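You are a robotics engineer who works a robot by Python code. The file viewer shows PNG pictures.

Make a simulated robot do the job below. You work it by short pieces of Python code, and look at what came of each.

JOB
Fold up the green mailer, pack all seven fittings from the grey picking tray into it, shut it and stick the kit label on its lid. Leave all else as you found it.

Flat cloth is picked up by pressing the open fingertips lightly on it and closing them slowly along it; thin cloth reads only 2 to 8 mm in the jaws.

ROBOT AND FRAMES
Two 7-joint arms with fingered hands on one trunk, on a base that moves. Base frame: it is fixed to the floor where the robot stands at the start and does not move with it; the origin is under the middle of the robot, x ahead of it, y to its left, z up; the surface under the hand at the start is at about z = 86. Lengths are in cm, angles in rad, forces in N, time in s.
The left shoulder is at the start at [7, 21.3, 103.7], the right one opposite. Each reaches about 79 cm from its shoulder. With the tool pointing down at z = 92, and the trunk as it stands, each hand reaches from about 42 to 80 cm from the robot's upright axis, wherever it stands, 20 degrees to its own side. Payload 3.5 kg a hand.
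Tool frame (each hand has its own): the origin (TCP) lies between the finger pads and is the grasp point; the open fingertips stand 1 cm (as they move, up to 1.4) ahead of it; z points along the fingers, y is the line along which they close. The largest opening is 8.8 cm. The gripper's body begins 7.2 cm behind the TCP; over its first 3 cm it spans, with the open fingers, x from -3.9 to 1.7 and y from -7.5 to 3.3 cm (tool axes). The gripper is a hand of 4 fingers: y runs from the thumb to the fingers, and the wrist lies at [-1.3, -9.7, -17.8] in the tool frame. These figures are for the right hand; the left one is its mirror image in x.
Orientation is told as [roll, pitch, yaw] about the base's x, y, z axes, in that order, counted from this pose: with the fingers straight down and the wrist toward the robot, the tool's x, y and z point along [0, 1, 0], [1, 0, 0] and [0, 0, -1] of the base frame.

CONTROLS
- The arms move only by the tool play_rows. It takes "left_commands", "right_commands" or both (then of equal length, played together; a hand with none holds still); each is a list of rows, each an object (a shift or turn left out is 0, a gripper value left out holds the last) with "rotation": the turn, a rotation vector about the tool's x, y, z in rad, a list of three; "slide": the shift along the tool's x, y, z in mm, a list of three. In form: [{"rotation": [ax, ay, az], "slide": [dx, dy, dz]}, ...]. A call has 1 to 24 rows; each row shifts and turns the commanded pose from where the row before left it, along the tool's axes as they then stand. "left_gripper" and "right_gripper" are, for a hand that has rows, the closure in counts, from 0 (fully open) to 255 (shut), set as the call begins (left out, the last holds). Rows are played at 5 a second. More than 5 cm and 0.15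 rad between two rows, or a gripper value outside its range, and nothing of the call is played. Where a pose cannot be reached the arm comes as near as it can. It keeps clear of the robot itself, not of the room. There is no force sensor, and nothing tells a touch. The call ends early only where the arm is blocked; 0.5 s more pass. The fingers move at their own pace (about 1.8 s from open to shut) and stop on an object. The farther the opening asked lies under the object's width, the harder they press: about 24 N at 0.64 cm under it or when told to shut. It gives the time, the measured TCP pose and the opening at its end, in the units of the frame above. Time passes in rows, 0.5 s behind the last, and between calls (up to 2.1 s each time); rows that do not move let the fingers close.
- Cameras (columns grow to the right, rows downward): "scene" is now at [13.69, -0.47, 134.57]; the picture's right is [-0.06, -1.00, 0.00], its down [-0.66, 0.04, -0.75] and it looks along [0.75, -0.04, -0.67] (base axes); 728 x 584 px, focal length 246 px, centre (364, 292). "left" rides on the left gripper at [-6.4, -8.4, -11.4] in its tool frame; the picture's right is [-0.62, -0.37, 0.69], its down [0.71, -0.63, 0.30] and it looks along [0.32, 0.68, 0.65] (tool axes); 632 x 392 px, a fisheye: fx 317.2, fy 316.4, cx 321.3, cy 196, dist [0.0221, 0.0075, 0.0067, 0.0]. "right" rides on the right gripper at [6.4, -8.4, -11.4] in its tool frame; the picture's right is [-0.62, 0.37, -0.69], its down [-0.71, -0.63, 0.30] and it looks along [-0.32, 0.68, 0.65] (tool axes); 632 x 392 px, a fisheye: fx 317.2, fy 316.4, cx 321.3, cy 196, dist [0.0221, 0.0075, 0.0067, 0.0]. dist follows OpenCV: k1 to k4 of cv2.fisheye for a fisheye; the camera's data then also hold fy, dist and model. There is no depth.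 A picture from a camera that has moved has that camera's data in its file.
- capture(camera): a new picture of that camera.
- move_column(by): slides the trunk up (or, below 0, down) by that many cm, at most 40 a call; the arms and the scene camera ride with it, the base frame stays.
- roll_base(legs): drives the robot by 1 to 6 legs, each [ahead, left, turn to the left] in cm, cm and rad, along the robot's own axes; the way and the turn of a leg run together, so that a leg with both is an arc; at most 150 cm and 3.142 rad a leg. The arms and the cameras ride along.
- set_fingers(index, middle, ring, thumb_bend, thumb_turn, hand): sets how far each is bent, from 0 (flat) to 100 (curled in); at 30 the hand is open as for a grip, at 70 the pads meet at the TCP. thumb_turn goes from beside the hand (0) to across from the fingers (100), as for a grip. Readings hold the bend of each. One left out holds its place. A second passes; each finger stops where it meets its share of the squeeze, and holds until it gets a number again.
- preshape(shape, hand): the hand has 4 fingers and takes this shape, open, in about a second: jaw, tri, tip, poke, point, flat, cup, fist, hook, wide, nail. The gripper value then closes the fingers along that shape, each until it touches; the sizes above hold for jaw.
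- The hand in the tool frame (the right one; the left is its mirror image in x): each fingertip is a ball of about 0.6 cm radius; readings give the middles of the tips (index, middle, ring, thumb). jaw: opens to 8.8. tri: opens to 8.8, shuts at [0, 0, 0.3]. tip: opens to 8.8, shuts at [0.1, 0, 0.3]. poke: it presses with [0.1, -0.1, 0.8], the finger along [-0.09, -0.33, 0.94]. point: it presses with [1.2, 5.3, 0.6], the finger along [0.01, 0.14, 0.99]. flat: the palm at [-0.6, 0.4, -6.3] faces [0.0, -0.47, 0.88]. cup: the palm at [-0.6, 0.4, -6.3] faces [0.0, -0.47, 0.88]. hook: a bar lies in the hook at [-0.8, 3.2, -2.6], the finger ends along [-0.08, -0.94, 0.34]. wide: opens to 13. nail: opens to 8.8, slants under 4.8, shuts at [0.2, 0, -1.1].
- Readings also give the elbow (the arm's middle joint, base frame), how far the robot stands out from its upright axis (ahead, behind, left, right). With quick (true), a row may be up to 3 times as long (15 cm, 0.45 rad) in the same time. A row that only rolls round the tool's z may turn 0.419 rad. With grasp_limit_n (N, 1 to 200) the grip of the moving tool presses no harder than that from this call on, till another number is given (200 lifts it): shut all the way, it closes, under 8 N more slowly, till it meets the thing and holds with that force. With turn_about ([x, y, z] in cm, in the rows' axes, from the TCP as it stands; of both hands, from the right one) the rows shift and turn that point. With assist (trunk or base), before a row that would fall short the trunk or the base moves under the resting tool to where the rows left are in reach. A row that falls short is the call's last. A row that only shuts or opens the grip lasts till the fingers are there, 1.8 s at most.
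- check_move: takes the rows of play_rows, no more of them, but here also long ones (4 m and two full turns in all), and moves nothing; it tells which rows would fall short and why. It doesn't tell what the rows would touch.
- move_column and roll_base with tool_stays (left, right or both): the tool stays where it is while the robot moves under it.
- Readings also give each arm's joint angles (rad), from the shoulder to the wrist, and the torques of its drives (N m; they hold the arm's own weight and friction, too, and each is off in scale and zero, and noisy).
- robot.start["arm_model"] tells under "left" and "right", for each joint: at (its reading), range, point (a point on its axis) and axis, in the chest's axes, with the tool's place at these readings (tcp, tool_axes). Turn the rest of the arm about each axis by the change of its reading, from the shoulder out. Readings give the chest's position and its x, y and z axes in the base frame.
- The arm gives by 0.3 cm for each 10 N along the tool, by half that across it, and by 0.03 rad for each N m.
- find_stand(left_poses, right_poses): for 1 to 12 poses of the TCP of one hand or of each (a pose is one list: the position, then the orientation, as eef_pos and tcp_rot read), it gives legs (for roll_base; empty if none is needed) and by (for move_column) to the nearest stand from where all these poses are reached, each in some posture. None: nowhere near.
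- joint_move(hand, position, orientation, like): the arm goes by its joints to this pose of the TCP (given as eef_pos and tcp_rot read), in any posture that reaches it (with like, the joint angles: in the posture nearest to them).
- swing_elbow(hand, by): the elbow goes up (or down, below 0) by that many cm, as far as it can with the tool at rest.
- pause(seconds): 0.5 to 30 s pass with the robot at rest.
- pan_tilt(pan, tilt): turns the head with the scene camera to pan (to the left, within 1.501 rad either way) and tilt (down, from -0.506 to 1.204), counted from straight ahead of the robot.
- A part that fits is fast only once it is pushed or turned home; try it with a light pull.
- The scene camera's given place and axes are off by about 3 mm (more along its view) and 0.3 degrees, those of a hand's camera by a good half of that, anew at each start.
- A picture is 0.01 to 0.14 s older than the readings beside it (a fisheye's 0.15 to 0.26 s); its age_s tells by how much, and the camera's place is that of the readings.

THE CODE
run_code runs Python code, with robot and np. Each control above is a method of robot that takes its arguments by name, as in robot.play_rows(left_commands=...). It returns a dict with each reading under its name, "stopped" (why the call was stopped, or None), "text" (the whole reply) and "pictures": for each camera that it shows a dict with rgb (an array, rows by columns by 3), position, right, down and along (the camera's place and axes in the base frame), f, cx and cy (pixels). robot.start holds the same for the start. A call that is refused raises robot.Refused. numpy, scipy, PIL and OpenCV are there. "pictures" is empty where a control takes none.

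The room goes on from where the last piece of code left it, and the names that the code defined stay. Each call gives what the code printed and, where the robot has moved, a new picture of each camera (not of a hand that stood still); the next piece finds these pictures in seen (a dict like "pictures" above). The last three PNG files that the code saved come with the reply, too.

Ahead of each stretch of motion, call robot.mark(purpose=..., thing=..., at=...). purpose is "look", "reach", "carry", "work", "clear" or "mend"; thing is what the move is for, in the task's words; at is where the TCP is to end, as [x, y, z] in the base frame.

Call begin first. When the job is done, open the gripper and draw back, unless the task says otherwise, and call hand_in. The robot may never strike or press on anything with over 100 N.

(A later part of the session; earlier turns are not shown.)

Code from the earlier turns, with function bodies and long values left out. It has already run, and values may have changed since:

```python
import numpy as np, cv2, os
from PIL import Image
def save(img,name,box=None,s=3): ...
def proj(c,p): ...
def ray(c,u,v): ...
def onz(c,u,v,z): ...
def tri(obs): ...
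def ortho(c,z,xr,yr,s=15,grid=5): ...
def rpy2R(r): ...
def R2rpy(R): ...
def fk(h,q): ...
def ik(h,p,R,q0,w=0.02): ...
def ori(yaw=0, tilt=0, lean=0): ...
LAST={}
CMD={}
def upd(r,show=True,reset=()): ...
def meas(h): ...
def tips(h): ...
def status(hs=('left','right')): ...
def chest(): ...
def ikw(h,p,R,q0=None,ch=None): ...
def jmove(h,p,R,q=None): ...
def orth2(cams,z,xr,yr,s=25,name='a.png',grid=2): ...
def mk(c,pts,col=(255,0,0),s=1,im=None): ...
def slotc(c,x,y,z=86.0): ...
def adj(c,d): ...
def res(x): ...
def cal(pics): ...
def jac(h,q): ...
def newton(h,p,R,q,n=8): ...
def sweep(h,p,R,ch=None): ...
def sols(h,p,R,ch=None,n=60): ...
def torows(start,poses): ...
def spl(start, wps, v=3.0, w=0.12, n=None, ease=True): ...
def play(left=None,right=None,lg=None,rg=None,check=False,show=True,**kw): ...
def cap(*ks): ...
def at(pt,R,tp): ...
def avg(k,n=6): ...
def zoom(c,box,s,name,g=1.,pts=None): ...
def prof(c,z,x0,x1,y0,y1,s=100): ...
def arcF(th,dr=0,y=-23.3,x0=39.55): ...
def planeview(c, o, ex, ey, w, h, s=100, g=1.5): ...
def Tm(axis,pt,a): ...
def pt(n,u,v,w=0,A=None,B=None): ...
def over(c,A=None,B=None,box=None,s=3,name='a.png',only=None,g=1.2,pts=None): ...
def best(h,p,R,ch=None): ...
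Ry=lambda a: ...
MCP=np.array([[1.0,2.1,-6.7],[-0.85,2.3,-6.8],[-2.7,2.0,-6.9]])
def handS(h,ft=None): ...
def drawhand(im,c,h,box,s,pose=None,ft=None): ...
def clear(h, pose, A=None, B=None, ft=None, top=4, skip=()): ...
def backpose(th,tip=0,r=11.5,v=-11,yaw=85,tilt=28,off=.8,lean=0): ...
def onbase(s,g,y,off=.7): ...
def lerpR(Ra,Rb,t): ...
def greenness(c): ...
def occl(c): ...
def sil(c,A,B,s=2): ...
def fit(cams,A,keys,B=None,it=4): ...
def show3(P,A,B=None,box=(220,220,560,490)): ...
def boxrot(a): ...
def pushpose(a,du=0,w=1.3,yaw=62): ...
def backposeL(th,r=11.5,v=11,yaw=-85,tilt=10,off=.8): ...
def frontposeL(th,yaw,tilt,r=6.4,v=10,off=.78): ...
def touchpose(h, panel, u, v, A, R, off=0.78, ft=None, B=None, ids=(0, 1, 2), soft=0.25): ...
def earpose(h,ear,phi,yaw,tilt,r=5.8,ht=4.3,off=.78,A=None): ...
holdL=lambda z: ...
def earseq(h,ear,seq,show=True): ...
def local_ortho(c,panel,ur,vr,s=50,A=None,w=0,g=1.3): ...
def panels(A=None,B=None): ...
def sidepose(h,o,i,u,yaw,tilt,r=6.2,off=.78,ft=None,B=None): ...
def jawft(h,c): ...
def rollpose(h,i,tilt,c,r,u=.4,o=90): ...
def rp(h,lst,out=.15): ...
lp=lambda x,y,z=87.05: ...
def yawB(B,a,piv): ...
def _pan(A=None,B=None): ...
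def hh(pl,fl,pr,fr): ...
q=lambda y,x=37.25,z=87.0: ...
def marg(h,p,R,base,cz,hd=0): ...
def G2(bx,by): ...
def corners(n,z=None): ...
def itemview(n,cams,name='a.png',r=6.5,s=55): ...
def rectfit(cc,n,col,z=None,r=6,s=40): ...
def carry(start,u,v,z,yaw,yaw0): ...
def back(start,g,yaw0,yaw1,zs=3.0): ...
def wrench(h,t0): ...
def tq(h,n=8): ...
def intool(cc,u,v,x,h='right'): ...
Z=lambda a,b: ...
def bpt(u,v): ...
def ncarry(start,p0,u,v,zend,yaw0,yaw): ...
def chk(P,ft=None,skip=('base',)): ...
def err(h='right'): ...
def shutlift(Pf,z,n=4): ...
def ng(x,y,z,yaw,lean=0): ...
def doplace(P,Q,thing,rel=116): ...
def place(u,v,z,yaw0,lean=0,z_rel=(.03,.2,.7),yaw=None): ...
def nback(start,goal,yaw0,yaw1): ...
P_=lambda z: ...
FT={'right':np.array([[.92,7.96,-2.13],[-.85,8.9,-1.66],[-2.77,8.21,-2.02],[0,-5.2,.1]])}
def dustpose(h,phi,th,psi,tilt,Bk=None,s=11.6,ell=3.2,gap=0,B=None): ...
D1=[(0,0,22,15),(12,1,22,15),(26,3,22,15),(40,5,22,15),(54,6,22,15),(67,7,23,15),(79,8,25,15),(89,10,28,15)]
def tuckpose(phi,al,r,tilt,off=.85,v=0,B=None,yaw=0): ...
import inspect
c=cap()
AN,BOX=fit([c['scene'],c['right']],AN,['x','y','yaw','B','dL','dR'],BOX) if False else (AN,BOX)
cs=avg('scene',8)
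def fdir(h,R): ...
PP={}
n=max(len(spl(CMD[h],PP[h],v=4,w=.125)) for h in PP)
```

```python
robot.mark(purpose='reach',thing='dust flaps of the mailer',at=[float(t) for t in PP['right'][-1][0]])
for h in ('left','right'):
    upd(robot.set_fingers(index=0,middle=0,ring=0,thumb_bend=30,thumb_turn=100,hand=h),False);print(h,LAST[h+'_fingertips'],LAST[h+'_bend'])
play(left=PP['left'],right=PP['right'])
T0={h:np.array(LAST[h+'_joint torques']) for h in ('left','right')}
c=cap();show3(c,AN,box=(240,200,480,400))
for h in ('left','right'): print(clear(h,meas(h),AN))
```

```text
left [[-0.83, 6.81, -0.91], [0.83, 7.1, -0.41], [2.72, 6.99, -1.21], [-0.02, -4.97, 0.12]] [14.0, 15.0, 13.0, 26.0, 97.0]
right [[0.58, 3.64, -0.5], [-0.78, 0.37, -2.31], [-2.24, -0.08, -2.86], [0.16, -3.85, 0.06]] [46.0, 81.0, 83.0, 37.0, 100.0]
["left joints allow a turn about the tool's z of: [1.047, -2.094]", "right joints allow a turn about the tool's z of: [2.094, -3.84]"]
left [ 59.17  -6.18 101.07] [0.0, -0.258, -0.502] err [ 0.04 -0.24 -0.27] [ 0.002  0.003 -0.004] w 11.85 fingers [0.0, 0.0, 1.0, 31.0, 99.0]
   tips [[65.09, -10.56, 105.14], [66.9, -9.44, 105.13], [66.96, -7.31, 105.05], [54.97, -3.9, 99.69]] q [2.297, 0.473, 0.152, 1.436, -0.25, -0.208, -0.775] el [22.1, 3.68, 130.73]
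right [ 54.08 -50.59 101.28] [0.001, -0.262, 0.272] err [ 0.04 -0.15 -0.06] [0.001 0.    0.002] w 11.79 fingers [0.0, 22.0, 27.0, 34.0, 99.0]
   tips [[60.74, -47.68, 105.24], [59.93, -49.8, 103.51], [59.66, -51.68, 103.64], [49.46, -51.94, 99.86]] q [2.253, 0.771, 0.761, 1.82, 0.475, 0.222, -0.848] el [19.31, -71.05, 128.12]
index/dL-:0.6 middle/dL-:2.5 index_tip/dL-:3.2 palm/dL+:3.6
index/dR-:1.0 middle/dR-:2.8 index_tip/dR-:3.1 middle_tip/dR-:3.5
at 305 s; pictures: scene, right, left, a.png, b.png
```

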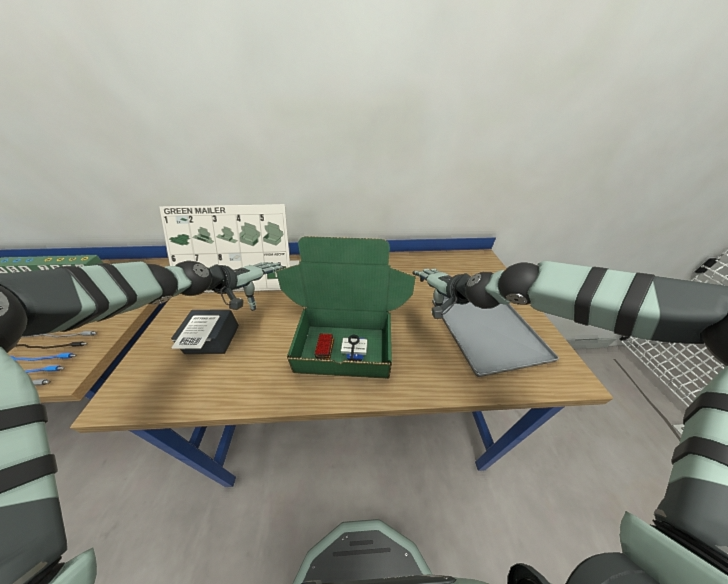

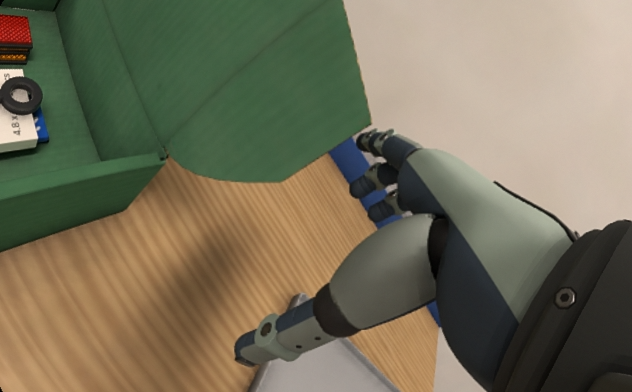

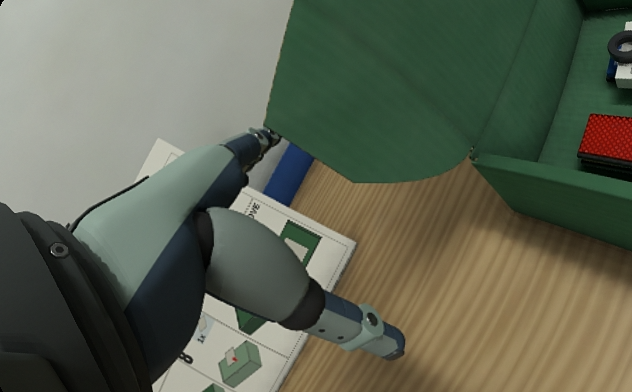

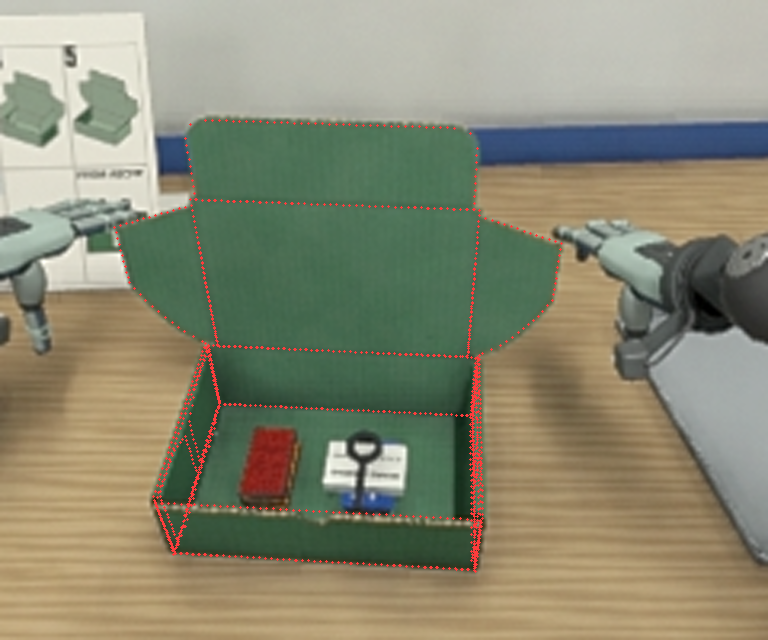

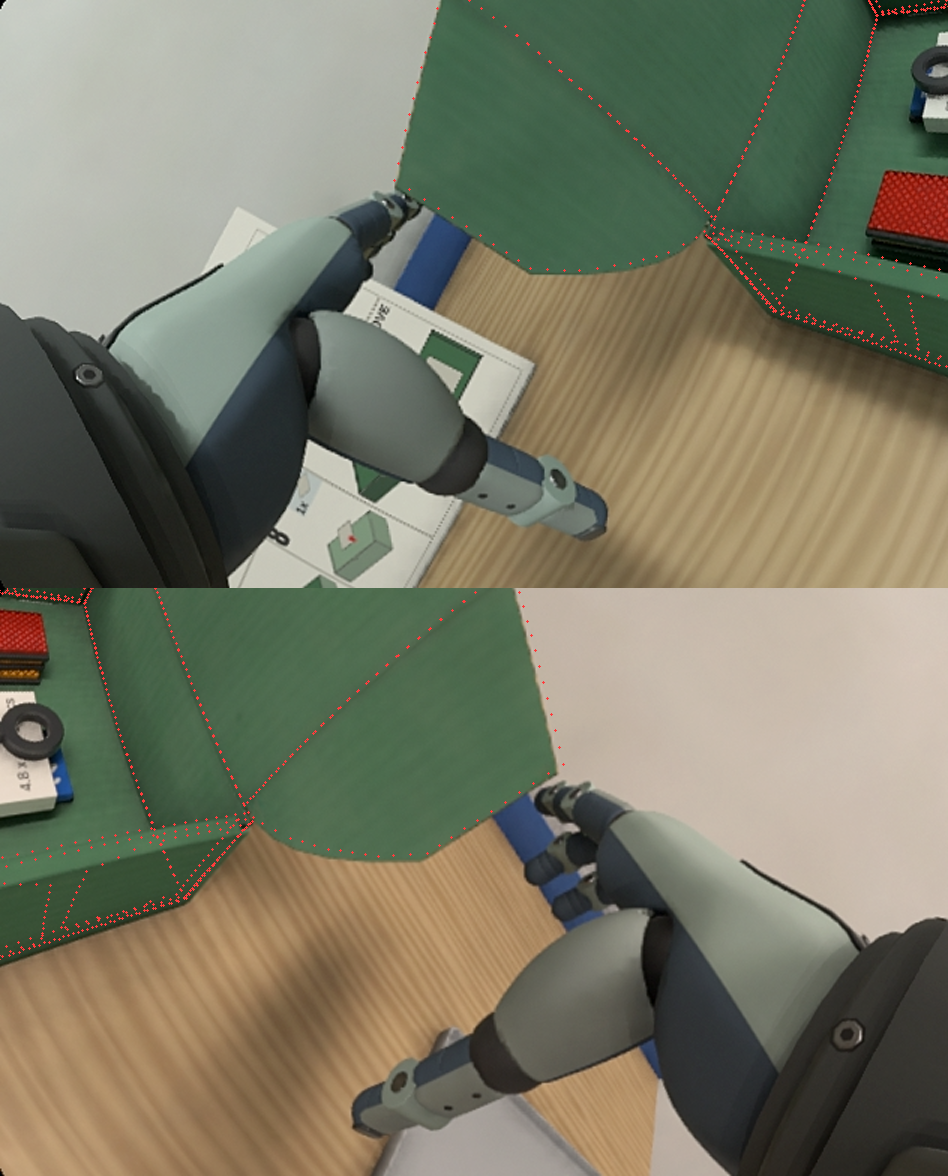

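```python
c=cap('scene');print(LAST['right_bend'])
Pd={h:[dustpose(h,0,0,22,15,s=10.9,gap=.3)[0]]+[dustpose(h,*d,s=10.6)[0] for d in [(5,0,22,15)]+D1[1:5]] for h in ('left','right')}
for h in Pd:
    print([clear(h,dustpose(h,*d,s=10.6)[0],dustpose(h,*d,s=10.6)[1],ft=FT[h],top=3) for d in D1[1::2]])
robot.mark(purpose='work',thing='dust flaps of the mailer',at=[float(t) for t in Pd['right'][-1][0]])
play(left=Pd['left'],right=Pd['right'])
c=cap();A1=dustpose('left',*D1[4])[1]
A_,B_=fit([c['scene'],c['right'],c['left']],A1,['x','y','yaw','lid','dL','dR'],BOX);show3(c,A_,B_,box=(240,200,480,400))
for h in ('left','right'): print(wrench(h,T0[h]).round(1),clear(h,meas(h),A_,B_))
```

```text
[0.0, 22.0, 27.0, 34.0, 99.0]
['index/dL-:-0.1 middle/dL-:1.7 index_tip/dL-:2.4', 'index/dL-:-0.1 index_tip/dL-:1.5 middle/dL-:1.7', 'index/dL-:-0.1 index_tip/dL-:0.0 middle/dL-:1.7', 'index_tip/dL-:0.0 index/dL-:0.3 middle_tip/dL-:1.1']
['index/dR-:-0.1 middle/dR-:1.7 index_tip/dR-:2.4', 'index/dR-:-0.1 index_tip/dR-:1.5 middle/dR-:1.7', 'index/dR-:-0.1 index_tip/dR-:0.0 middle/dR-:1.7', 'index_tip/dR-:-0.0 index/dR-:0.3 middle_tip/dR-:1.1']
["left joints allow a turn about the tool's z of: [3.316, -4.712]", "right joints allow a turn about the tool's z of: [3.665, -3.316]"]
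left [ 51.36  -8.82 100.18] [-0.003, -0.259, -0.496] err [-0.07 -0.06 -0.25] [-0.001  0.004  0.001] w 12.53 fingers [0.0, 0.0, 1.0, 31.0, 99.0]
   tips [[57.47, -13.5, 105.1], [59.11, -12.03, 104.25], [59.15, -9.89, 104.16], [47.15, -6.57, 98.79]] q [2.492, 0.499, 0.077, 1.852, -0.227, 0.026, -0.833] el [18.22, 4.72, 134.66]
right [ 47.29 -46.11 100.32] [0.005, -0.263, 0.269] err [ 0.12 -0.16 -0.11] [0.005 0.    0.   ] w 11.79 fingers [1.0, 13.0, 16.0, 26.0, 100.0]
   tips [[53.94, -43.0, 104.33], [54.2, -45.11, 102.99], [53.91, -46.97, 103.13], [42.66, -47.45, 98.9]] q [2.323, 0.759, 0.768, 2.126, 0.574, 0.433, -0.639] el [18.35, -70.67, 129.59]
{'x': 49.39, 'y': -27.46, 'yaw': -0.12, 'lid': 3.3, 'dL': 56.8, 'dR': 55.4}
[-6.4  6.1  7.2] index/dL-:0.2 index_tip/dL-:1.0 middle/dL-:2.1 index_tip/lid+:3.0
[ 0.8 -1.1  1.8] index/dR-:0.2 index_tip/dR-:0.9 middle/dR-:2.1 middle_tip/dR-:2.9
at 307 s; pictures: scene, right, left, a.png, b.png
```

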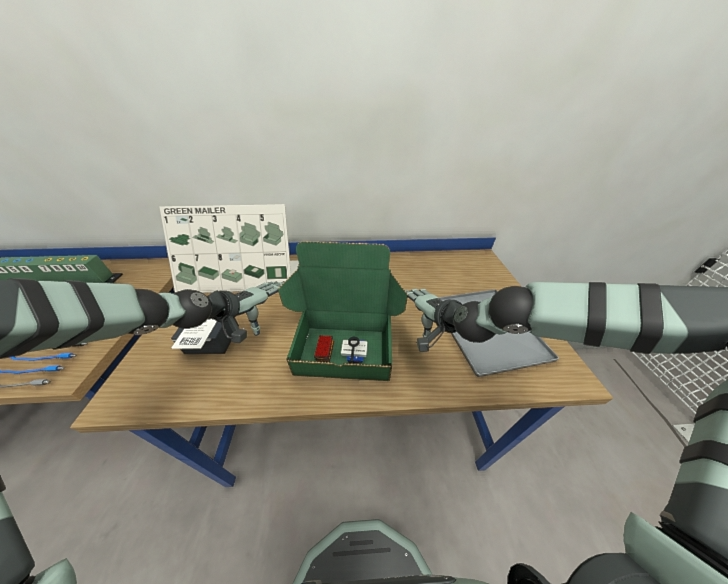

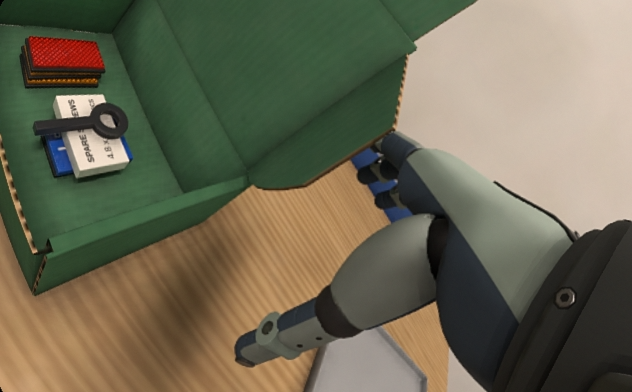

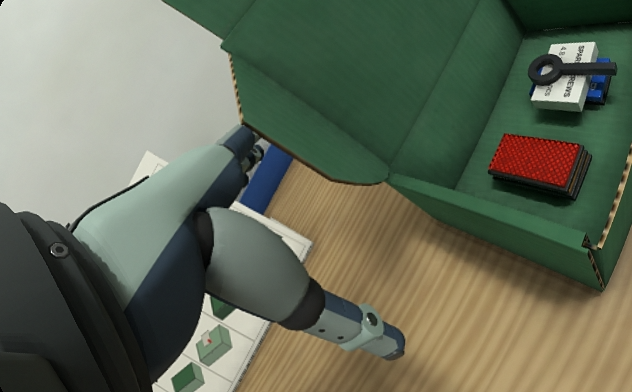

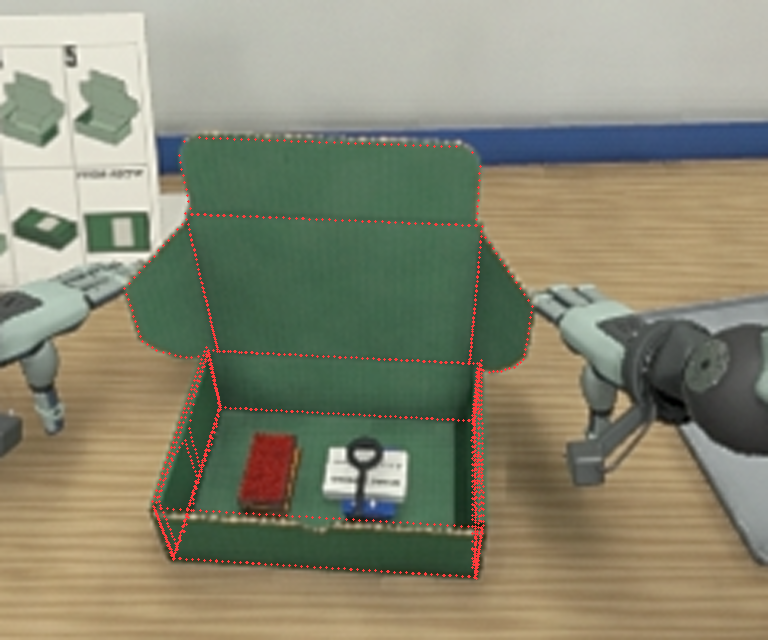

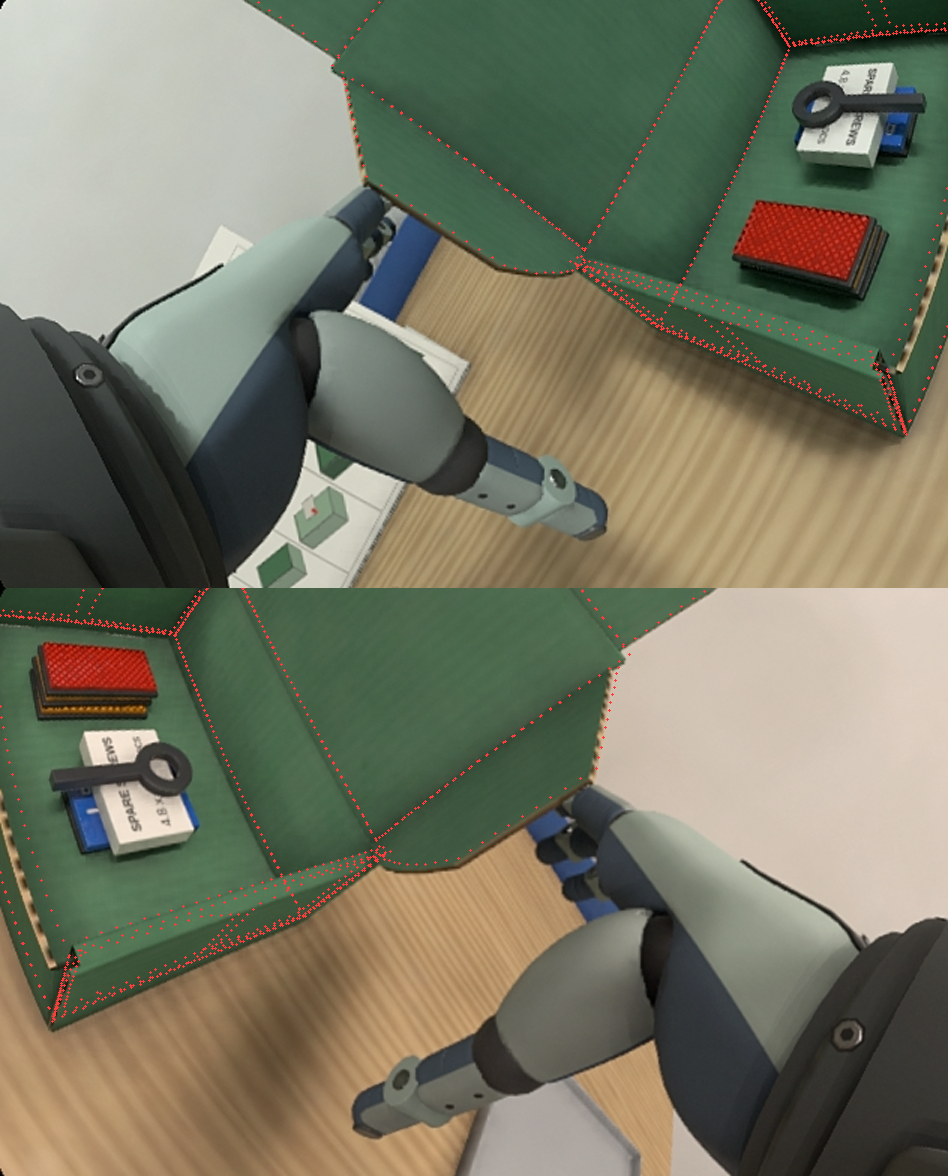

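```python
BOX.update(B_);c=cap()
print(LAST['left_fingertips'],LAST['right_fingertips'])
Image.fromarray(np.hstack([zoom(c['left'],(190,70,330,210),5,None,1.6,pts=tips('left')[:3]),zoom(c['right'],(310,70,450,210),5,None,1.6,pts=tips('right')[:3])])).save('a.png')
zoom(avg('scene',4),(240,250,450,340),6,'b.png',1.3,pts=np.r_[tips('left')[:1],tips('right')[:1]])
for h,n in (('left','dL'),('right','dR')):
    print(h,(np.linalg.inv(panels(A_,B_)[n][0])@np.r_[tips(h)[0],1])[:3]-[16.08,0,0])
```

```text
[[-1.22, 8.61, -2.81], [0.86, 9.11, -1.8], [2.76, 8.14, -1.97], [-0.02, -4.97, 0.12]] [[1.24, 8.03, -1.98], [-0.87, 7.38, -0.78], [-2.58, 6.67, -1.13], [-0.06, -5.02, 0.12]]
left [11.08768459 14.81739876 -1.72838905]
right [ 10.30747094 -14.87770757  -1.69456591]
at 309 s; pictures: a.png, b.png
```

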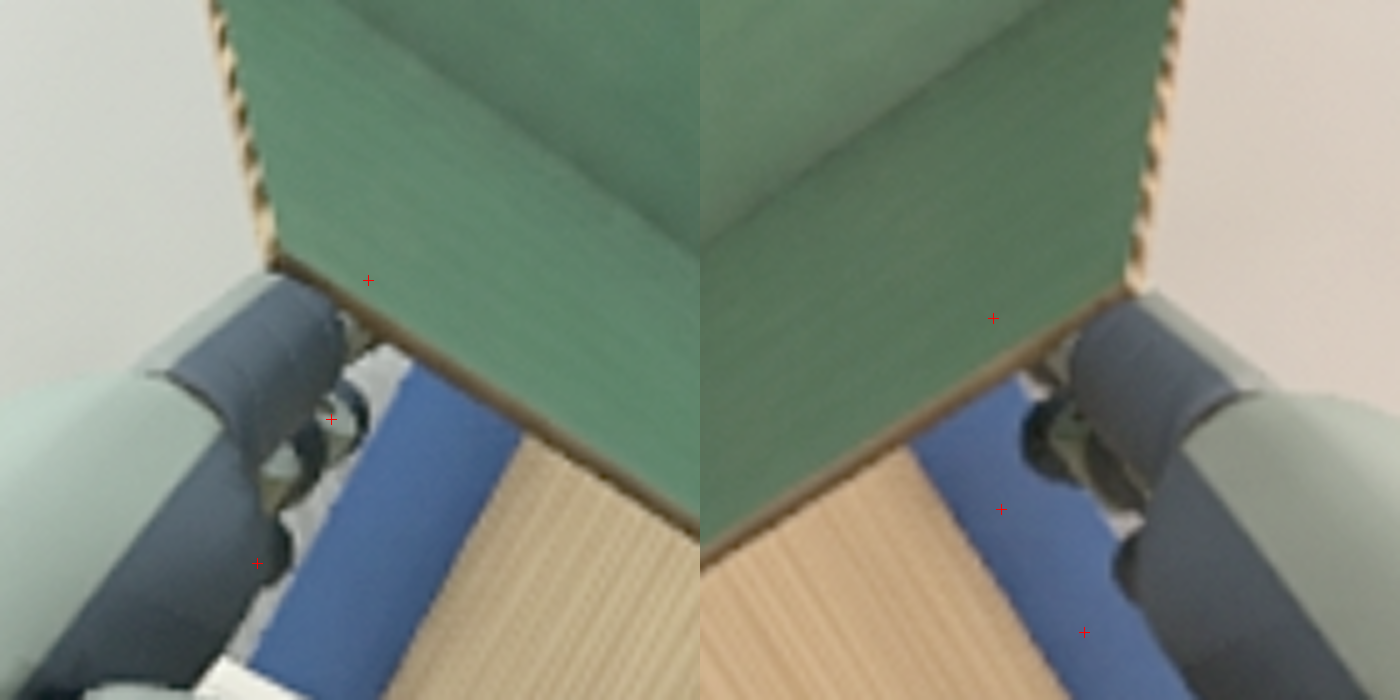

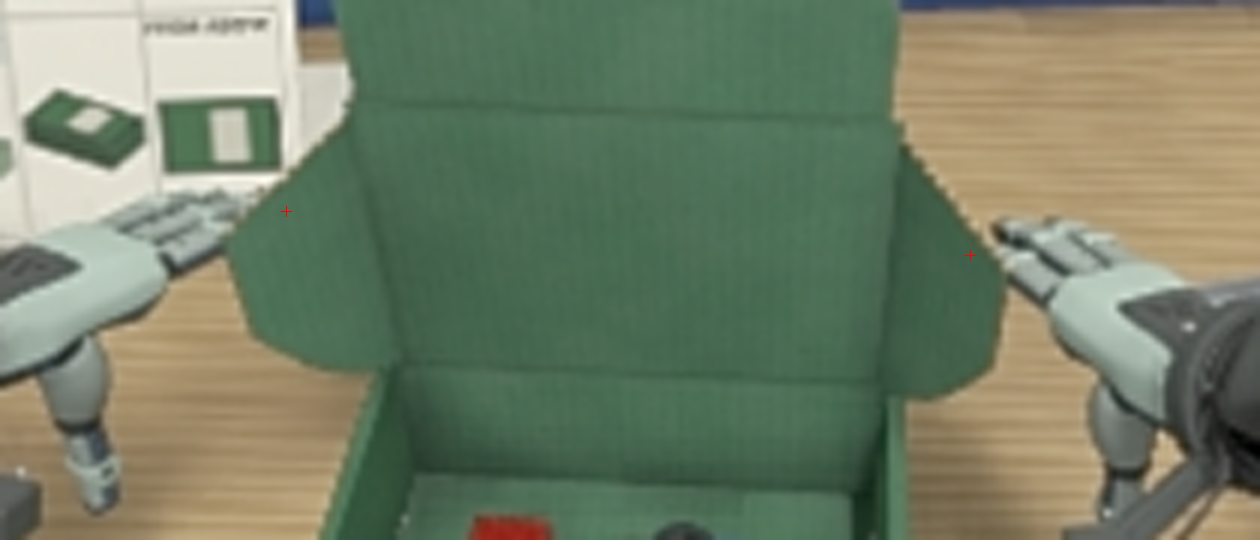

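```python
FT['left']=np.array([[-1.15,8.5,-2.7],[.86,9.1,-1.8],[2.76,8.14,-1.97],[0,-5.2,.1]]);FT['right']=FT['left']*[-1,1,1]
DD=[(67,6.5,23,15),(78,7.5,25,15),(87,9,27,15),(91,12,29,15),(92,17,31,14)]
Pd={h:[dustpose(h,*d,s=10.9,gap=.05)[0] for d in DD] for h in ('left','right')}
for h in Pd:
    print([clear(h,q_,dustpose(h,*d)[1],ft=FT[h],top=3) for q_,d in zip(Pd[h],DD)]);print(CMD[h][0].round(1),[q_[0].round(1) for q_ in Pd[h]])
robot.mark(purpose='work',thing='dust flaps of the mailer',at=[float(t) for t in Pd['right'][-1][0]])
play(left=Pd['left'],right=Pd['right'])
c=cap();A1=dustpose('left',*DD[-1])[1]
A_,B_=fit([c['scene'],c['right'],c['left']],A1,['x','y','yaw','lid','dL','dR'],BOX);show3(c,A_,B_,box=(240,200,480,400))
for h in ('left','right'): print(LAST[h+'_fingertips'],clear(h,meas(h),A_,B_))
```

```text
['index/dL-:0.0 index_tip/dL-:0.0 middle/dL-:1.9', 'index_tip/dL-:0.1 index/dL-:0.2 middle_tip/dL-:1.8', 'index_tip/dL-:0.1 index/dL-:0.4 middle_tip/dL-:1.6', 'index_tip/dL-:0.1 index/dL-:0.5 middle_tip/dL-:1.4', 'index_tip/dL-:0.1 index/dL-:0.5 middle_tip/dL-:1.3']
[ 51.4  -8.8 100.4] [array([ 49.8,  -9.6, 100. ]), array([49.3, -9.9, 99.9]), array([ 48.9, -10.2,  99.7]), array([ 48.3, -10.2,  99.5]), array([47.4, -9.9, 99.1])]
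['index/dR-:0.0 index_tip/dR-:0.0 middle/dR-:1.9', 'index_tip/dR-:0.0 index/dR-:0.2 middle_tip/dR-:1.8', 'index_tip/dR-:0.1 index/dR-:0.4 middle_tip/dR-:1.6', 'index_tip/dR-:0.0 index/dR-:0.5 middle_tip/dR-:1.4', 'index_tip/dR-:0.0 index/dR-:0.5 middle_tip/dR-:1.3']
[ 47.2 -46.  100.4] [array([ 45.5, -44.9, 100. ]), array([ 45.1, -44.5,  99.9]), array([ 44.8, -44.1,  99.7]), array([ 44.2, -44. ,  99.5]), array([ 43.3, -44.1,  99.1])]
["left joints allow a turn about the tool's z of: [2.967, -4.538]", "right joints allow a turn about the tool's z of: [4.189, -3.142]"]
left [47.49 -9.87 98.92] [-0.007, -0.242, -0.65] err [ 0.1  -0.   -0.17] [-0.004  0.006  0.01 ] w 11.93 fingers [0.0, 0.0, 1.0, 31.0, 99.0]
   tips [[53.0, -14.91, 103.14], [54.72, -14.27, 102.84], [55.09, -12.16, 102.76], [43.66, -6.98, 97.61]] q [2.525, 0.543, 0.024, 1.946, -0.309, -0.035, -0.993] el [17.38, 6.18, 134.63]
right [ 43.52 -44.28  99.14] [0.008, -0.255, 0.404] err [ 0.26 -0.2   0.05] [ 0.011 -0.007 -0.015] w 12.63 fingers [0.0, 0.0, 0.0, 31.0, 100.0]
   tips [[50.25, -40.57, 104.31], [51.38, -41.84, 102.86], [51.54, -43.98, 103.15], [39.1, -46.23, 97.76]] q [2.309, 0.827, 0.78, 2.244, 0.524, 0.447, -0.756] el [17.84, -71.95, 128.44]
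{'x': 47.33, 'y': -27.5, 'yaw': -0.095, 'lid': 6.0, 'dL': 75.2, 'dR': 88.5}
[[-0.7, 8.23, -2.31], [0.86, 9.11, -1.8], [2.76, 8.14, -1.97], [-0.02, -4.97, 0.12]] index_tip/dL-:-0.0 index/dL-:0.2 middle_tip/dL-:1.2 middle/dL-:1.5
[[0.79, 8.7, -3.07], [-0.83, 8.86, -1.54], [-2.86, 8.26, -2.01], [-0.06, -5.02, 0.12]] index_tip/dR-:0.3 index/dR-:0.6 middle_tip/dR-:1.4 middle/dR-:1.8
at 311 s; pictures: scene, right, left, a.png, b.png
```

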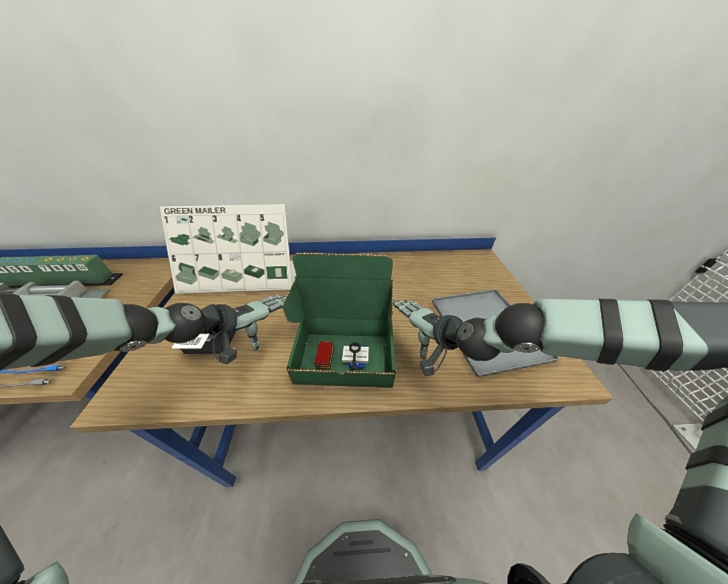

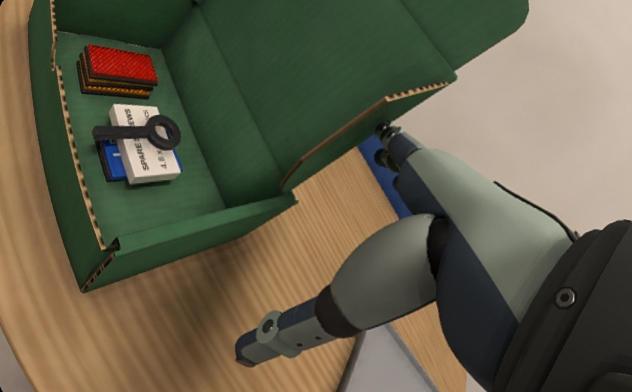

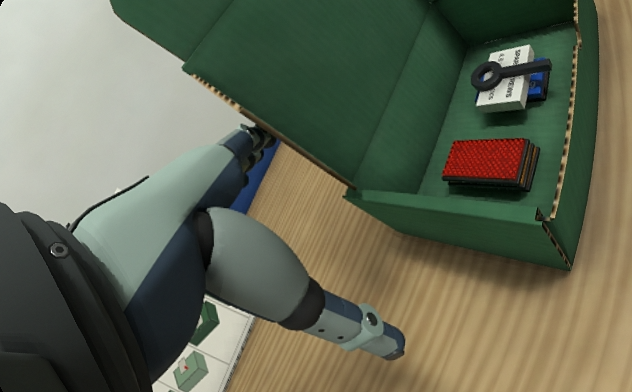

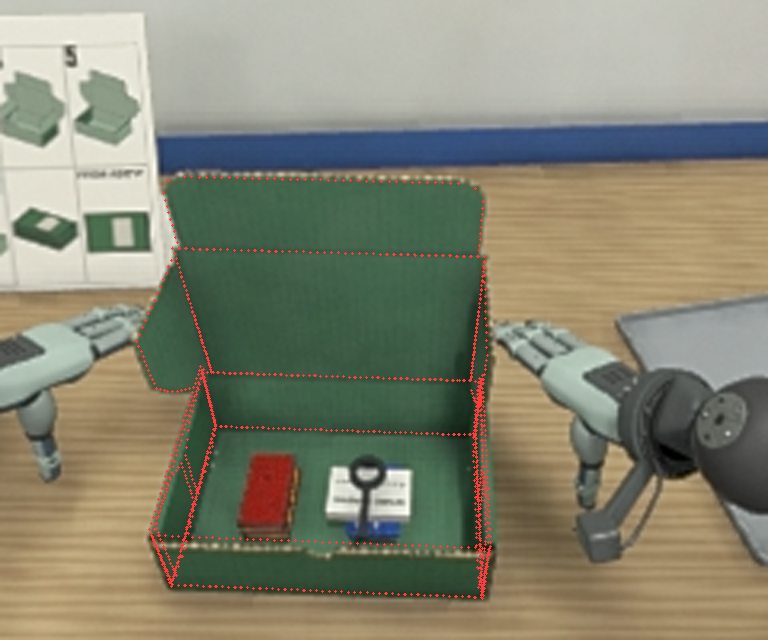

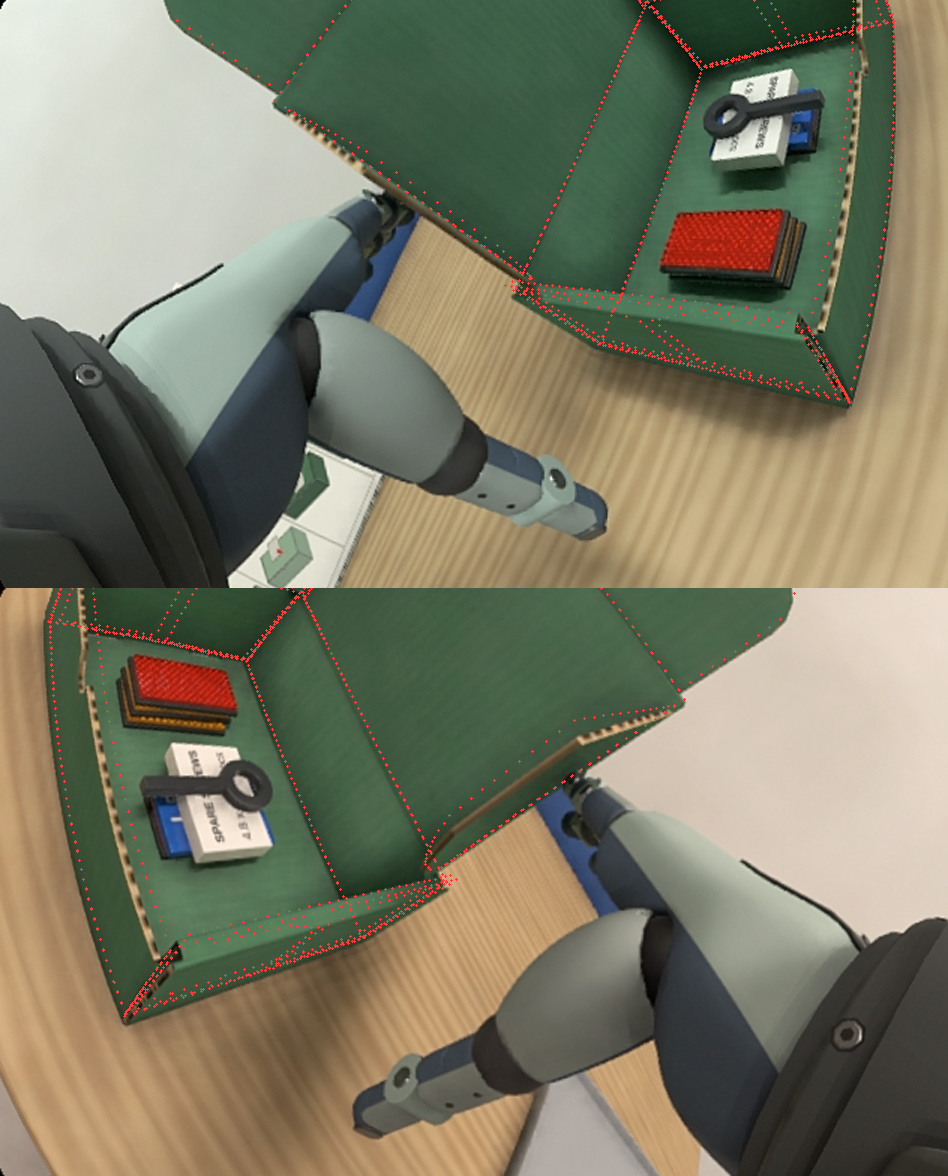

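```python
A_,B_=fit([c['scene'],c['right'],c['left']],A_,['x','y','yaw','B','lid','dL','dR','tuck'],B_)
cl,cr=avg('left',3),avg('right',3)
Image.fromarray(np.hstack([zoom(cl,(290,140,400,250),6.4,None,1.9),zoom(cr,(240,130,350,240),6.4,None,1.9)])).save('a.png')
Image.fromarray(np.hstack([over(cl,A_,B_,box=(290,140,400,250),s=6.4,name=None,g=1.9),over(cr,A_,B_,box=(240,130,350,240),s=6.4,name=None,g=1.9)])).save('b.png')
zoom(avg('scene',4),(270,245,420,395),7,'c.png',1.5)
def loc(p,B=None): return (np.linalg.inv(panels(AN,B)['base'][0])@np.c_[np.atleast_2d(p),np.ones(len(np.atleast_2d(p)))].T).T[:,:3]
for n in ('dL','dR','iL','iR','oL'): print(n,loc(panels(A_,B_)[n][1],B_).round(2).tolist())
```

```text
{'x': 47.23, 'y': -27.53, 'yaw': -0.089, 'B': 92.5, 'lid': 2.2, 'dL': 74.8, 'dR': 88.7, 'tuck': 7.1}
dL [[7.84, 11.65, 8.09], [6.52, 12.01, 8.28], [4.99, 12.4, 9.26], [3.41, 12.79, 10.74], [1.81, 13.19, 12.62], [0.69, 13.45, 14.43], [0.21, 13.45, 20.31], [6.6, 11.65, 23.24]]
dR [[7.84, -11.65, 8.09], [6.47, -11.68, 8.28], [4.89, -11.71, 9.26], [3.26, -11.75, 10.73], [1.61, -11.78, 12.6], [0.45, -11.8, 14.41], [-0.03, -11.8, 20.29], [6.6, -11.65, 23.24]]
iL [[-7.9, 12.35, 8.4], [7.9, 12.35, 8.4], [7.6, 12.35, 0.4], [5.9, 12.35, 0.4], [5.7, 12.35, 0.12], [2.9, 12.35, 0.12], [2.7, 12.35, 0.4], [-2.7, 12.35, 0.4], [-2.9, 12.35, 0.12], [-5.7, 12.35, 0.12], [-5.9, 12.35, 0.4], [-7.6, 12.35, 0.4]]
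iR [[-7.9, -12.35, 8.4], [7.9, -12.35, 8.4], [7.6, -12.35, 0.4], [5.9, -12.35, 0.4], [5.7, -12.35, 0.12], [2.9, -12.35, 0.12], [2.7, -12.35, 0.4], [-2.7, -12.35, 0.4], [-2.9, -12.35, 0.12], [-5.7, -12.35, 0.12], [-5.9, -12.35, 0.4], [-7.6, -12.35, 0.4]]
oL [[-8.3, 12.65, 0.0], [8.3, 12.65, 0.0], [8.3, 12.65, 8.4], [-8.3, 12.65, 8.4]]
at 314 s; pictures: a.png, b.png, c.png
```

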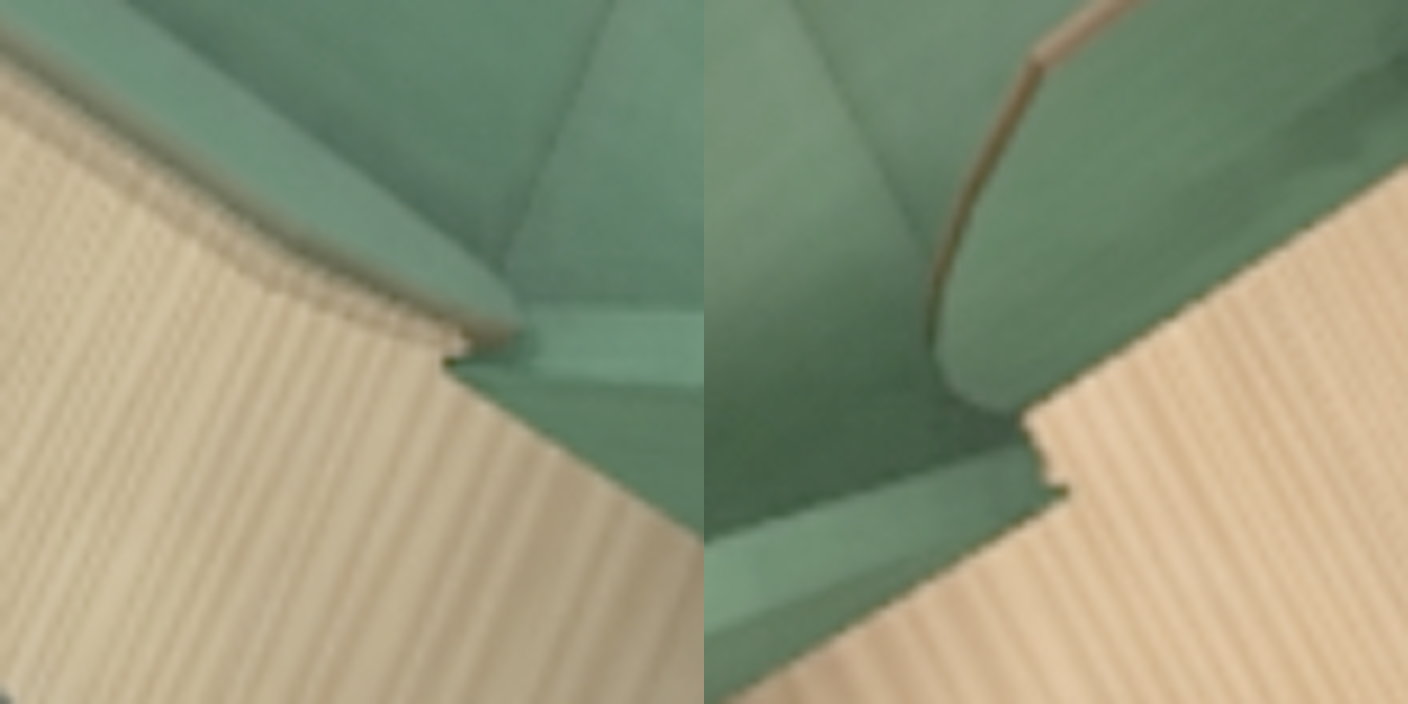

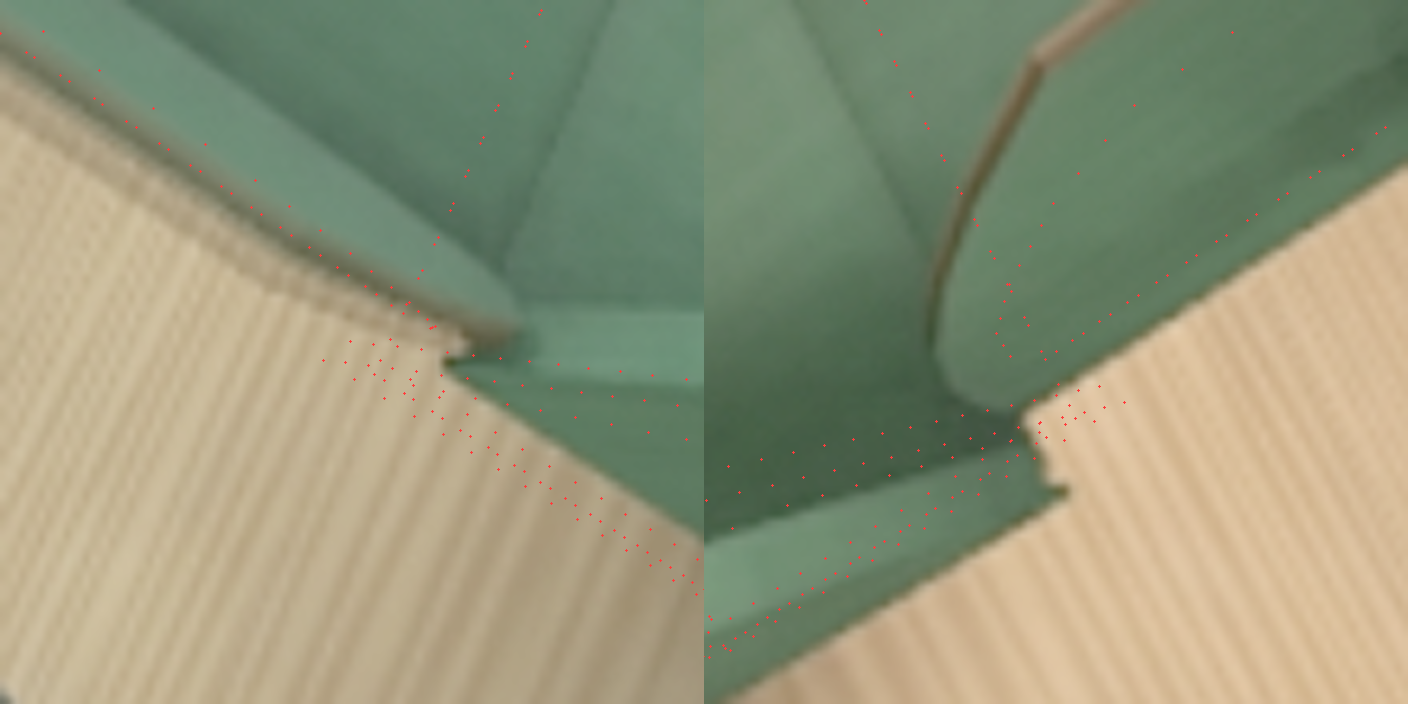

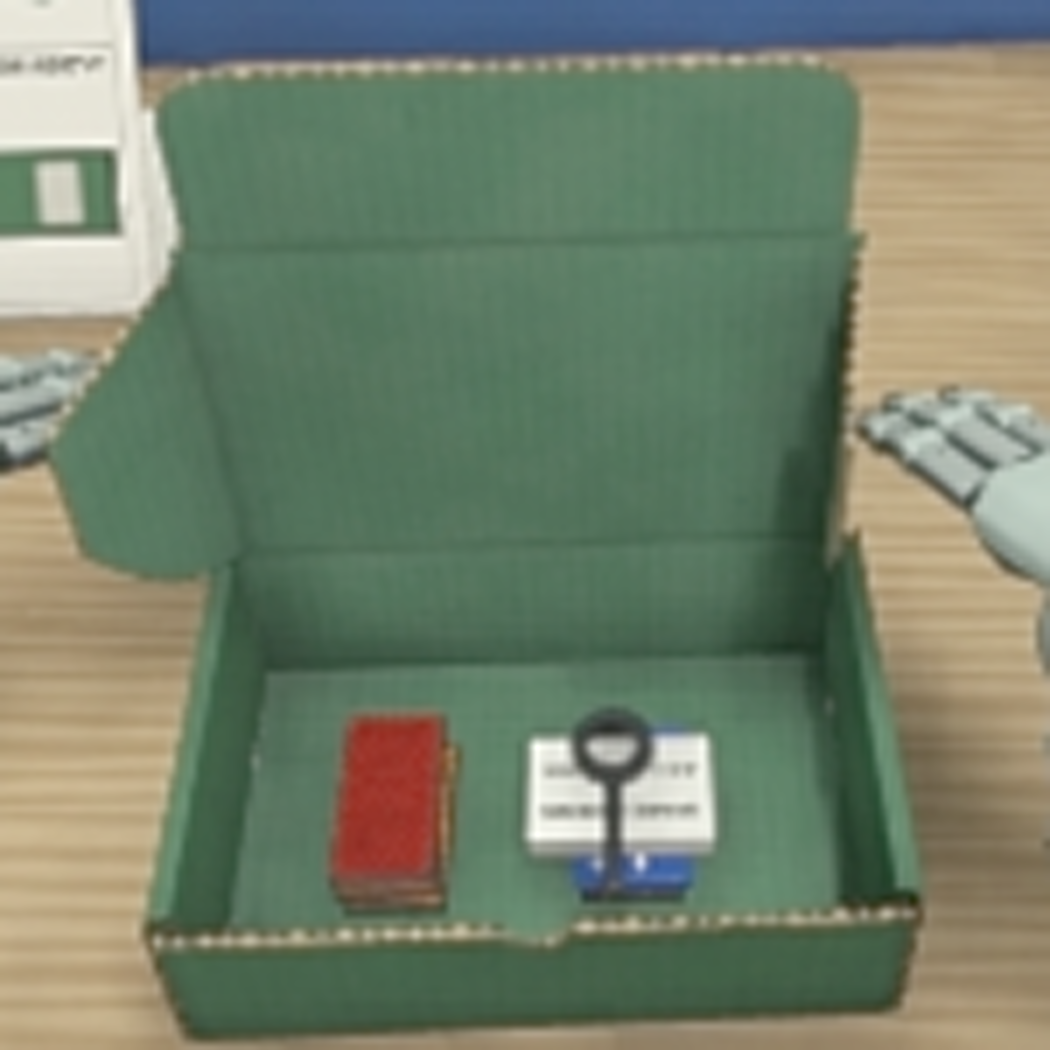

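```python
c=cap();A_,B_=fit([c['scene'],c['right'],c['left']],{**A_,'dL':62,'dR':92,'tuck':0},['x','y','yaw','B','lid','dL','dR'],{**B_,'yaw':.03})
A_,B_=fit([c['scene'],c['right'],c['left']],A_,['x','y','yaw','B','lid','dL','dR'],B_)
show3(c,A_,B_,box=(240,200,480,400));status();print(LAST['clock'])
for h,n in (('left','dL'),('right','dR')):
    print(h,((np.linalg.inv(panels(A_,B_)[n][0])@np.c_[tips(h),np.ones(4)].T).T[:,:3]-[16.08,0,0]).round(1).tolist(),clear(h,meas(h),A_,B_))
```

```text
{'x': 45.21, 'y': -27.39, 'yaw': 0.027, 'B': 104.1, 'lid': -14.0, 'dL': 49.6, 'dR': 89.4}
{'x': 44.87, 'y': -27.32, 'yaw': 0.032, 'B': 97.5, 'lid': -5.2, 'dL': 50.7, 'dR': 88.3}
left [47.49 -9.87 98.92] [-0.007, -0.242, -0.65] err [ 0.1  -0.   -0.17] [-0.004  0.006  0.01 ] w 11.93 fingers [0.0, 0.0, 1.0, 31.0, 99.0]
   tips [[53.0, -14.91, 103.14], [54.72, -14.27, 102.84], [55.09, -12.16, 102.76], [43.66, -6.98, 97.61]] q [2.525, 0.543, 0.024, 1.946, -0.309, -0.035, -0.993] el [17.38, 6.18, 134.63]
right [ 43.52 -44.28  99.14] [0.008, -0.255, 0.404] err [ 0.26 -0.2   0.05] [ 0.011 -0.007 -0.015] w 12.63 fingers [0.0, 0.0, 0.0, 31.0, 100.0]
   tips [[50.25, -40.57, 104.31], [51.38, -41.84, 102.86], [51.54, -43.98, 103.15], [39.1, -46.23, 97.76]] q [2.309, 0.827, 0.78, 2.244, 0.524, 0.447, -0.756] el [17.84, -71.95, 128.44]
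310.9
left [[9.1, 10.6, -1.5], [8.7, 9.7, -3.0], [8.6, 10.6, -4.9], [3.9, 23.0, -2.0]] palm/dL-:0.1 index/dL-:0.2 index/lid-:0.7 index_tip/lid-:1.0
right [[10.4, -13.5, -1.7], [8.9, -12.5, -3.0], [9.2, -12.5, -5.2], [4.3, -25.2, -6.7]] index_tip/dR-:1.0 index/dR-:1.2 index_tip/lid+:1.9 middle_tip/dR-:2.3
at 316 s; pictures: a.png, b.png
```

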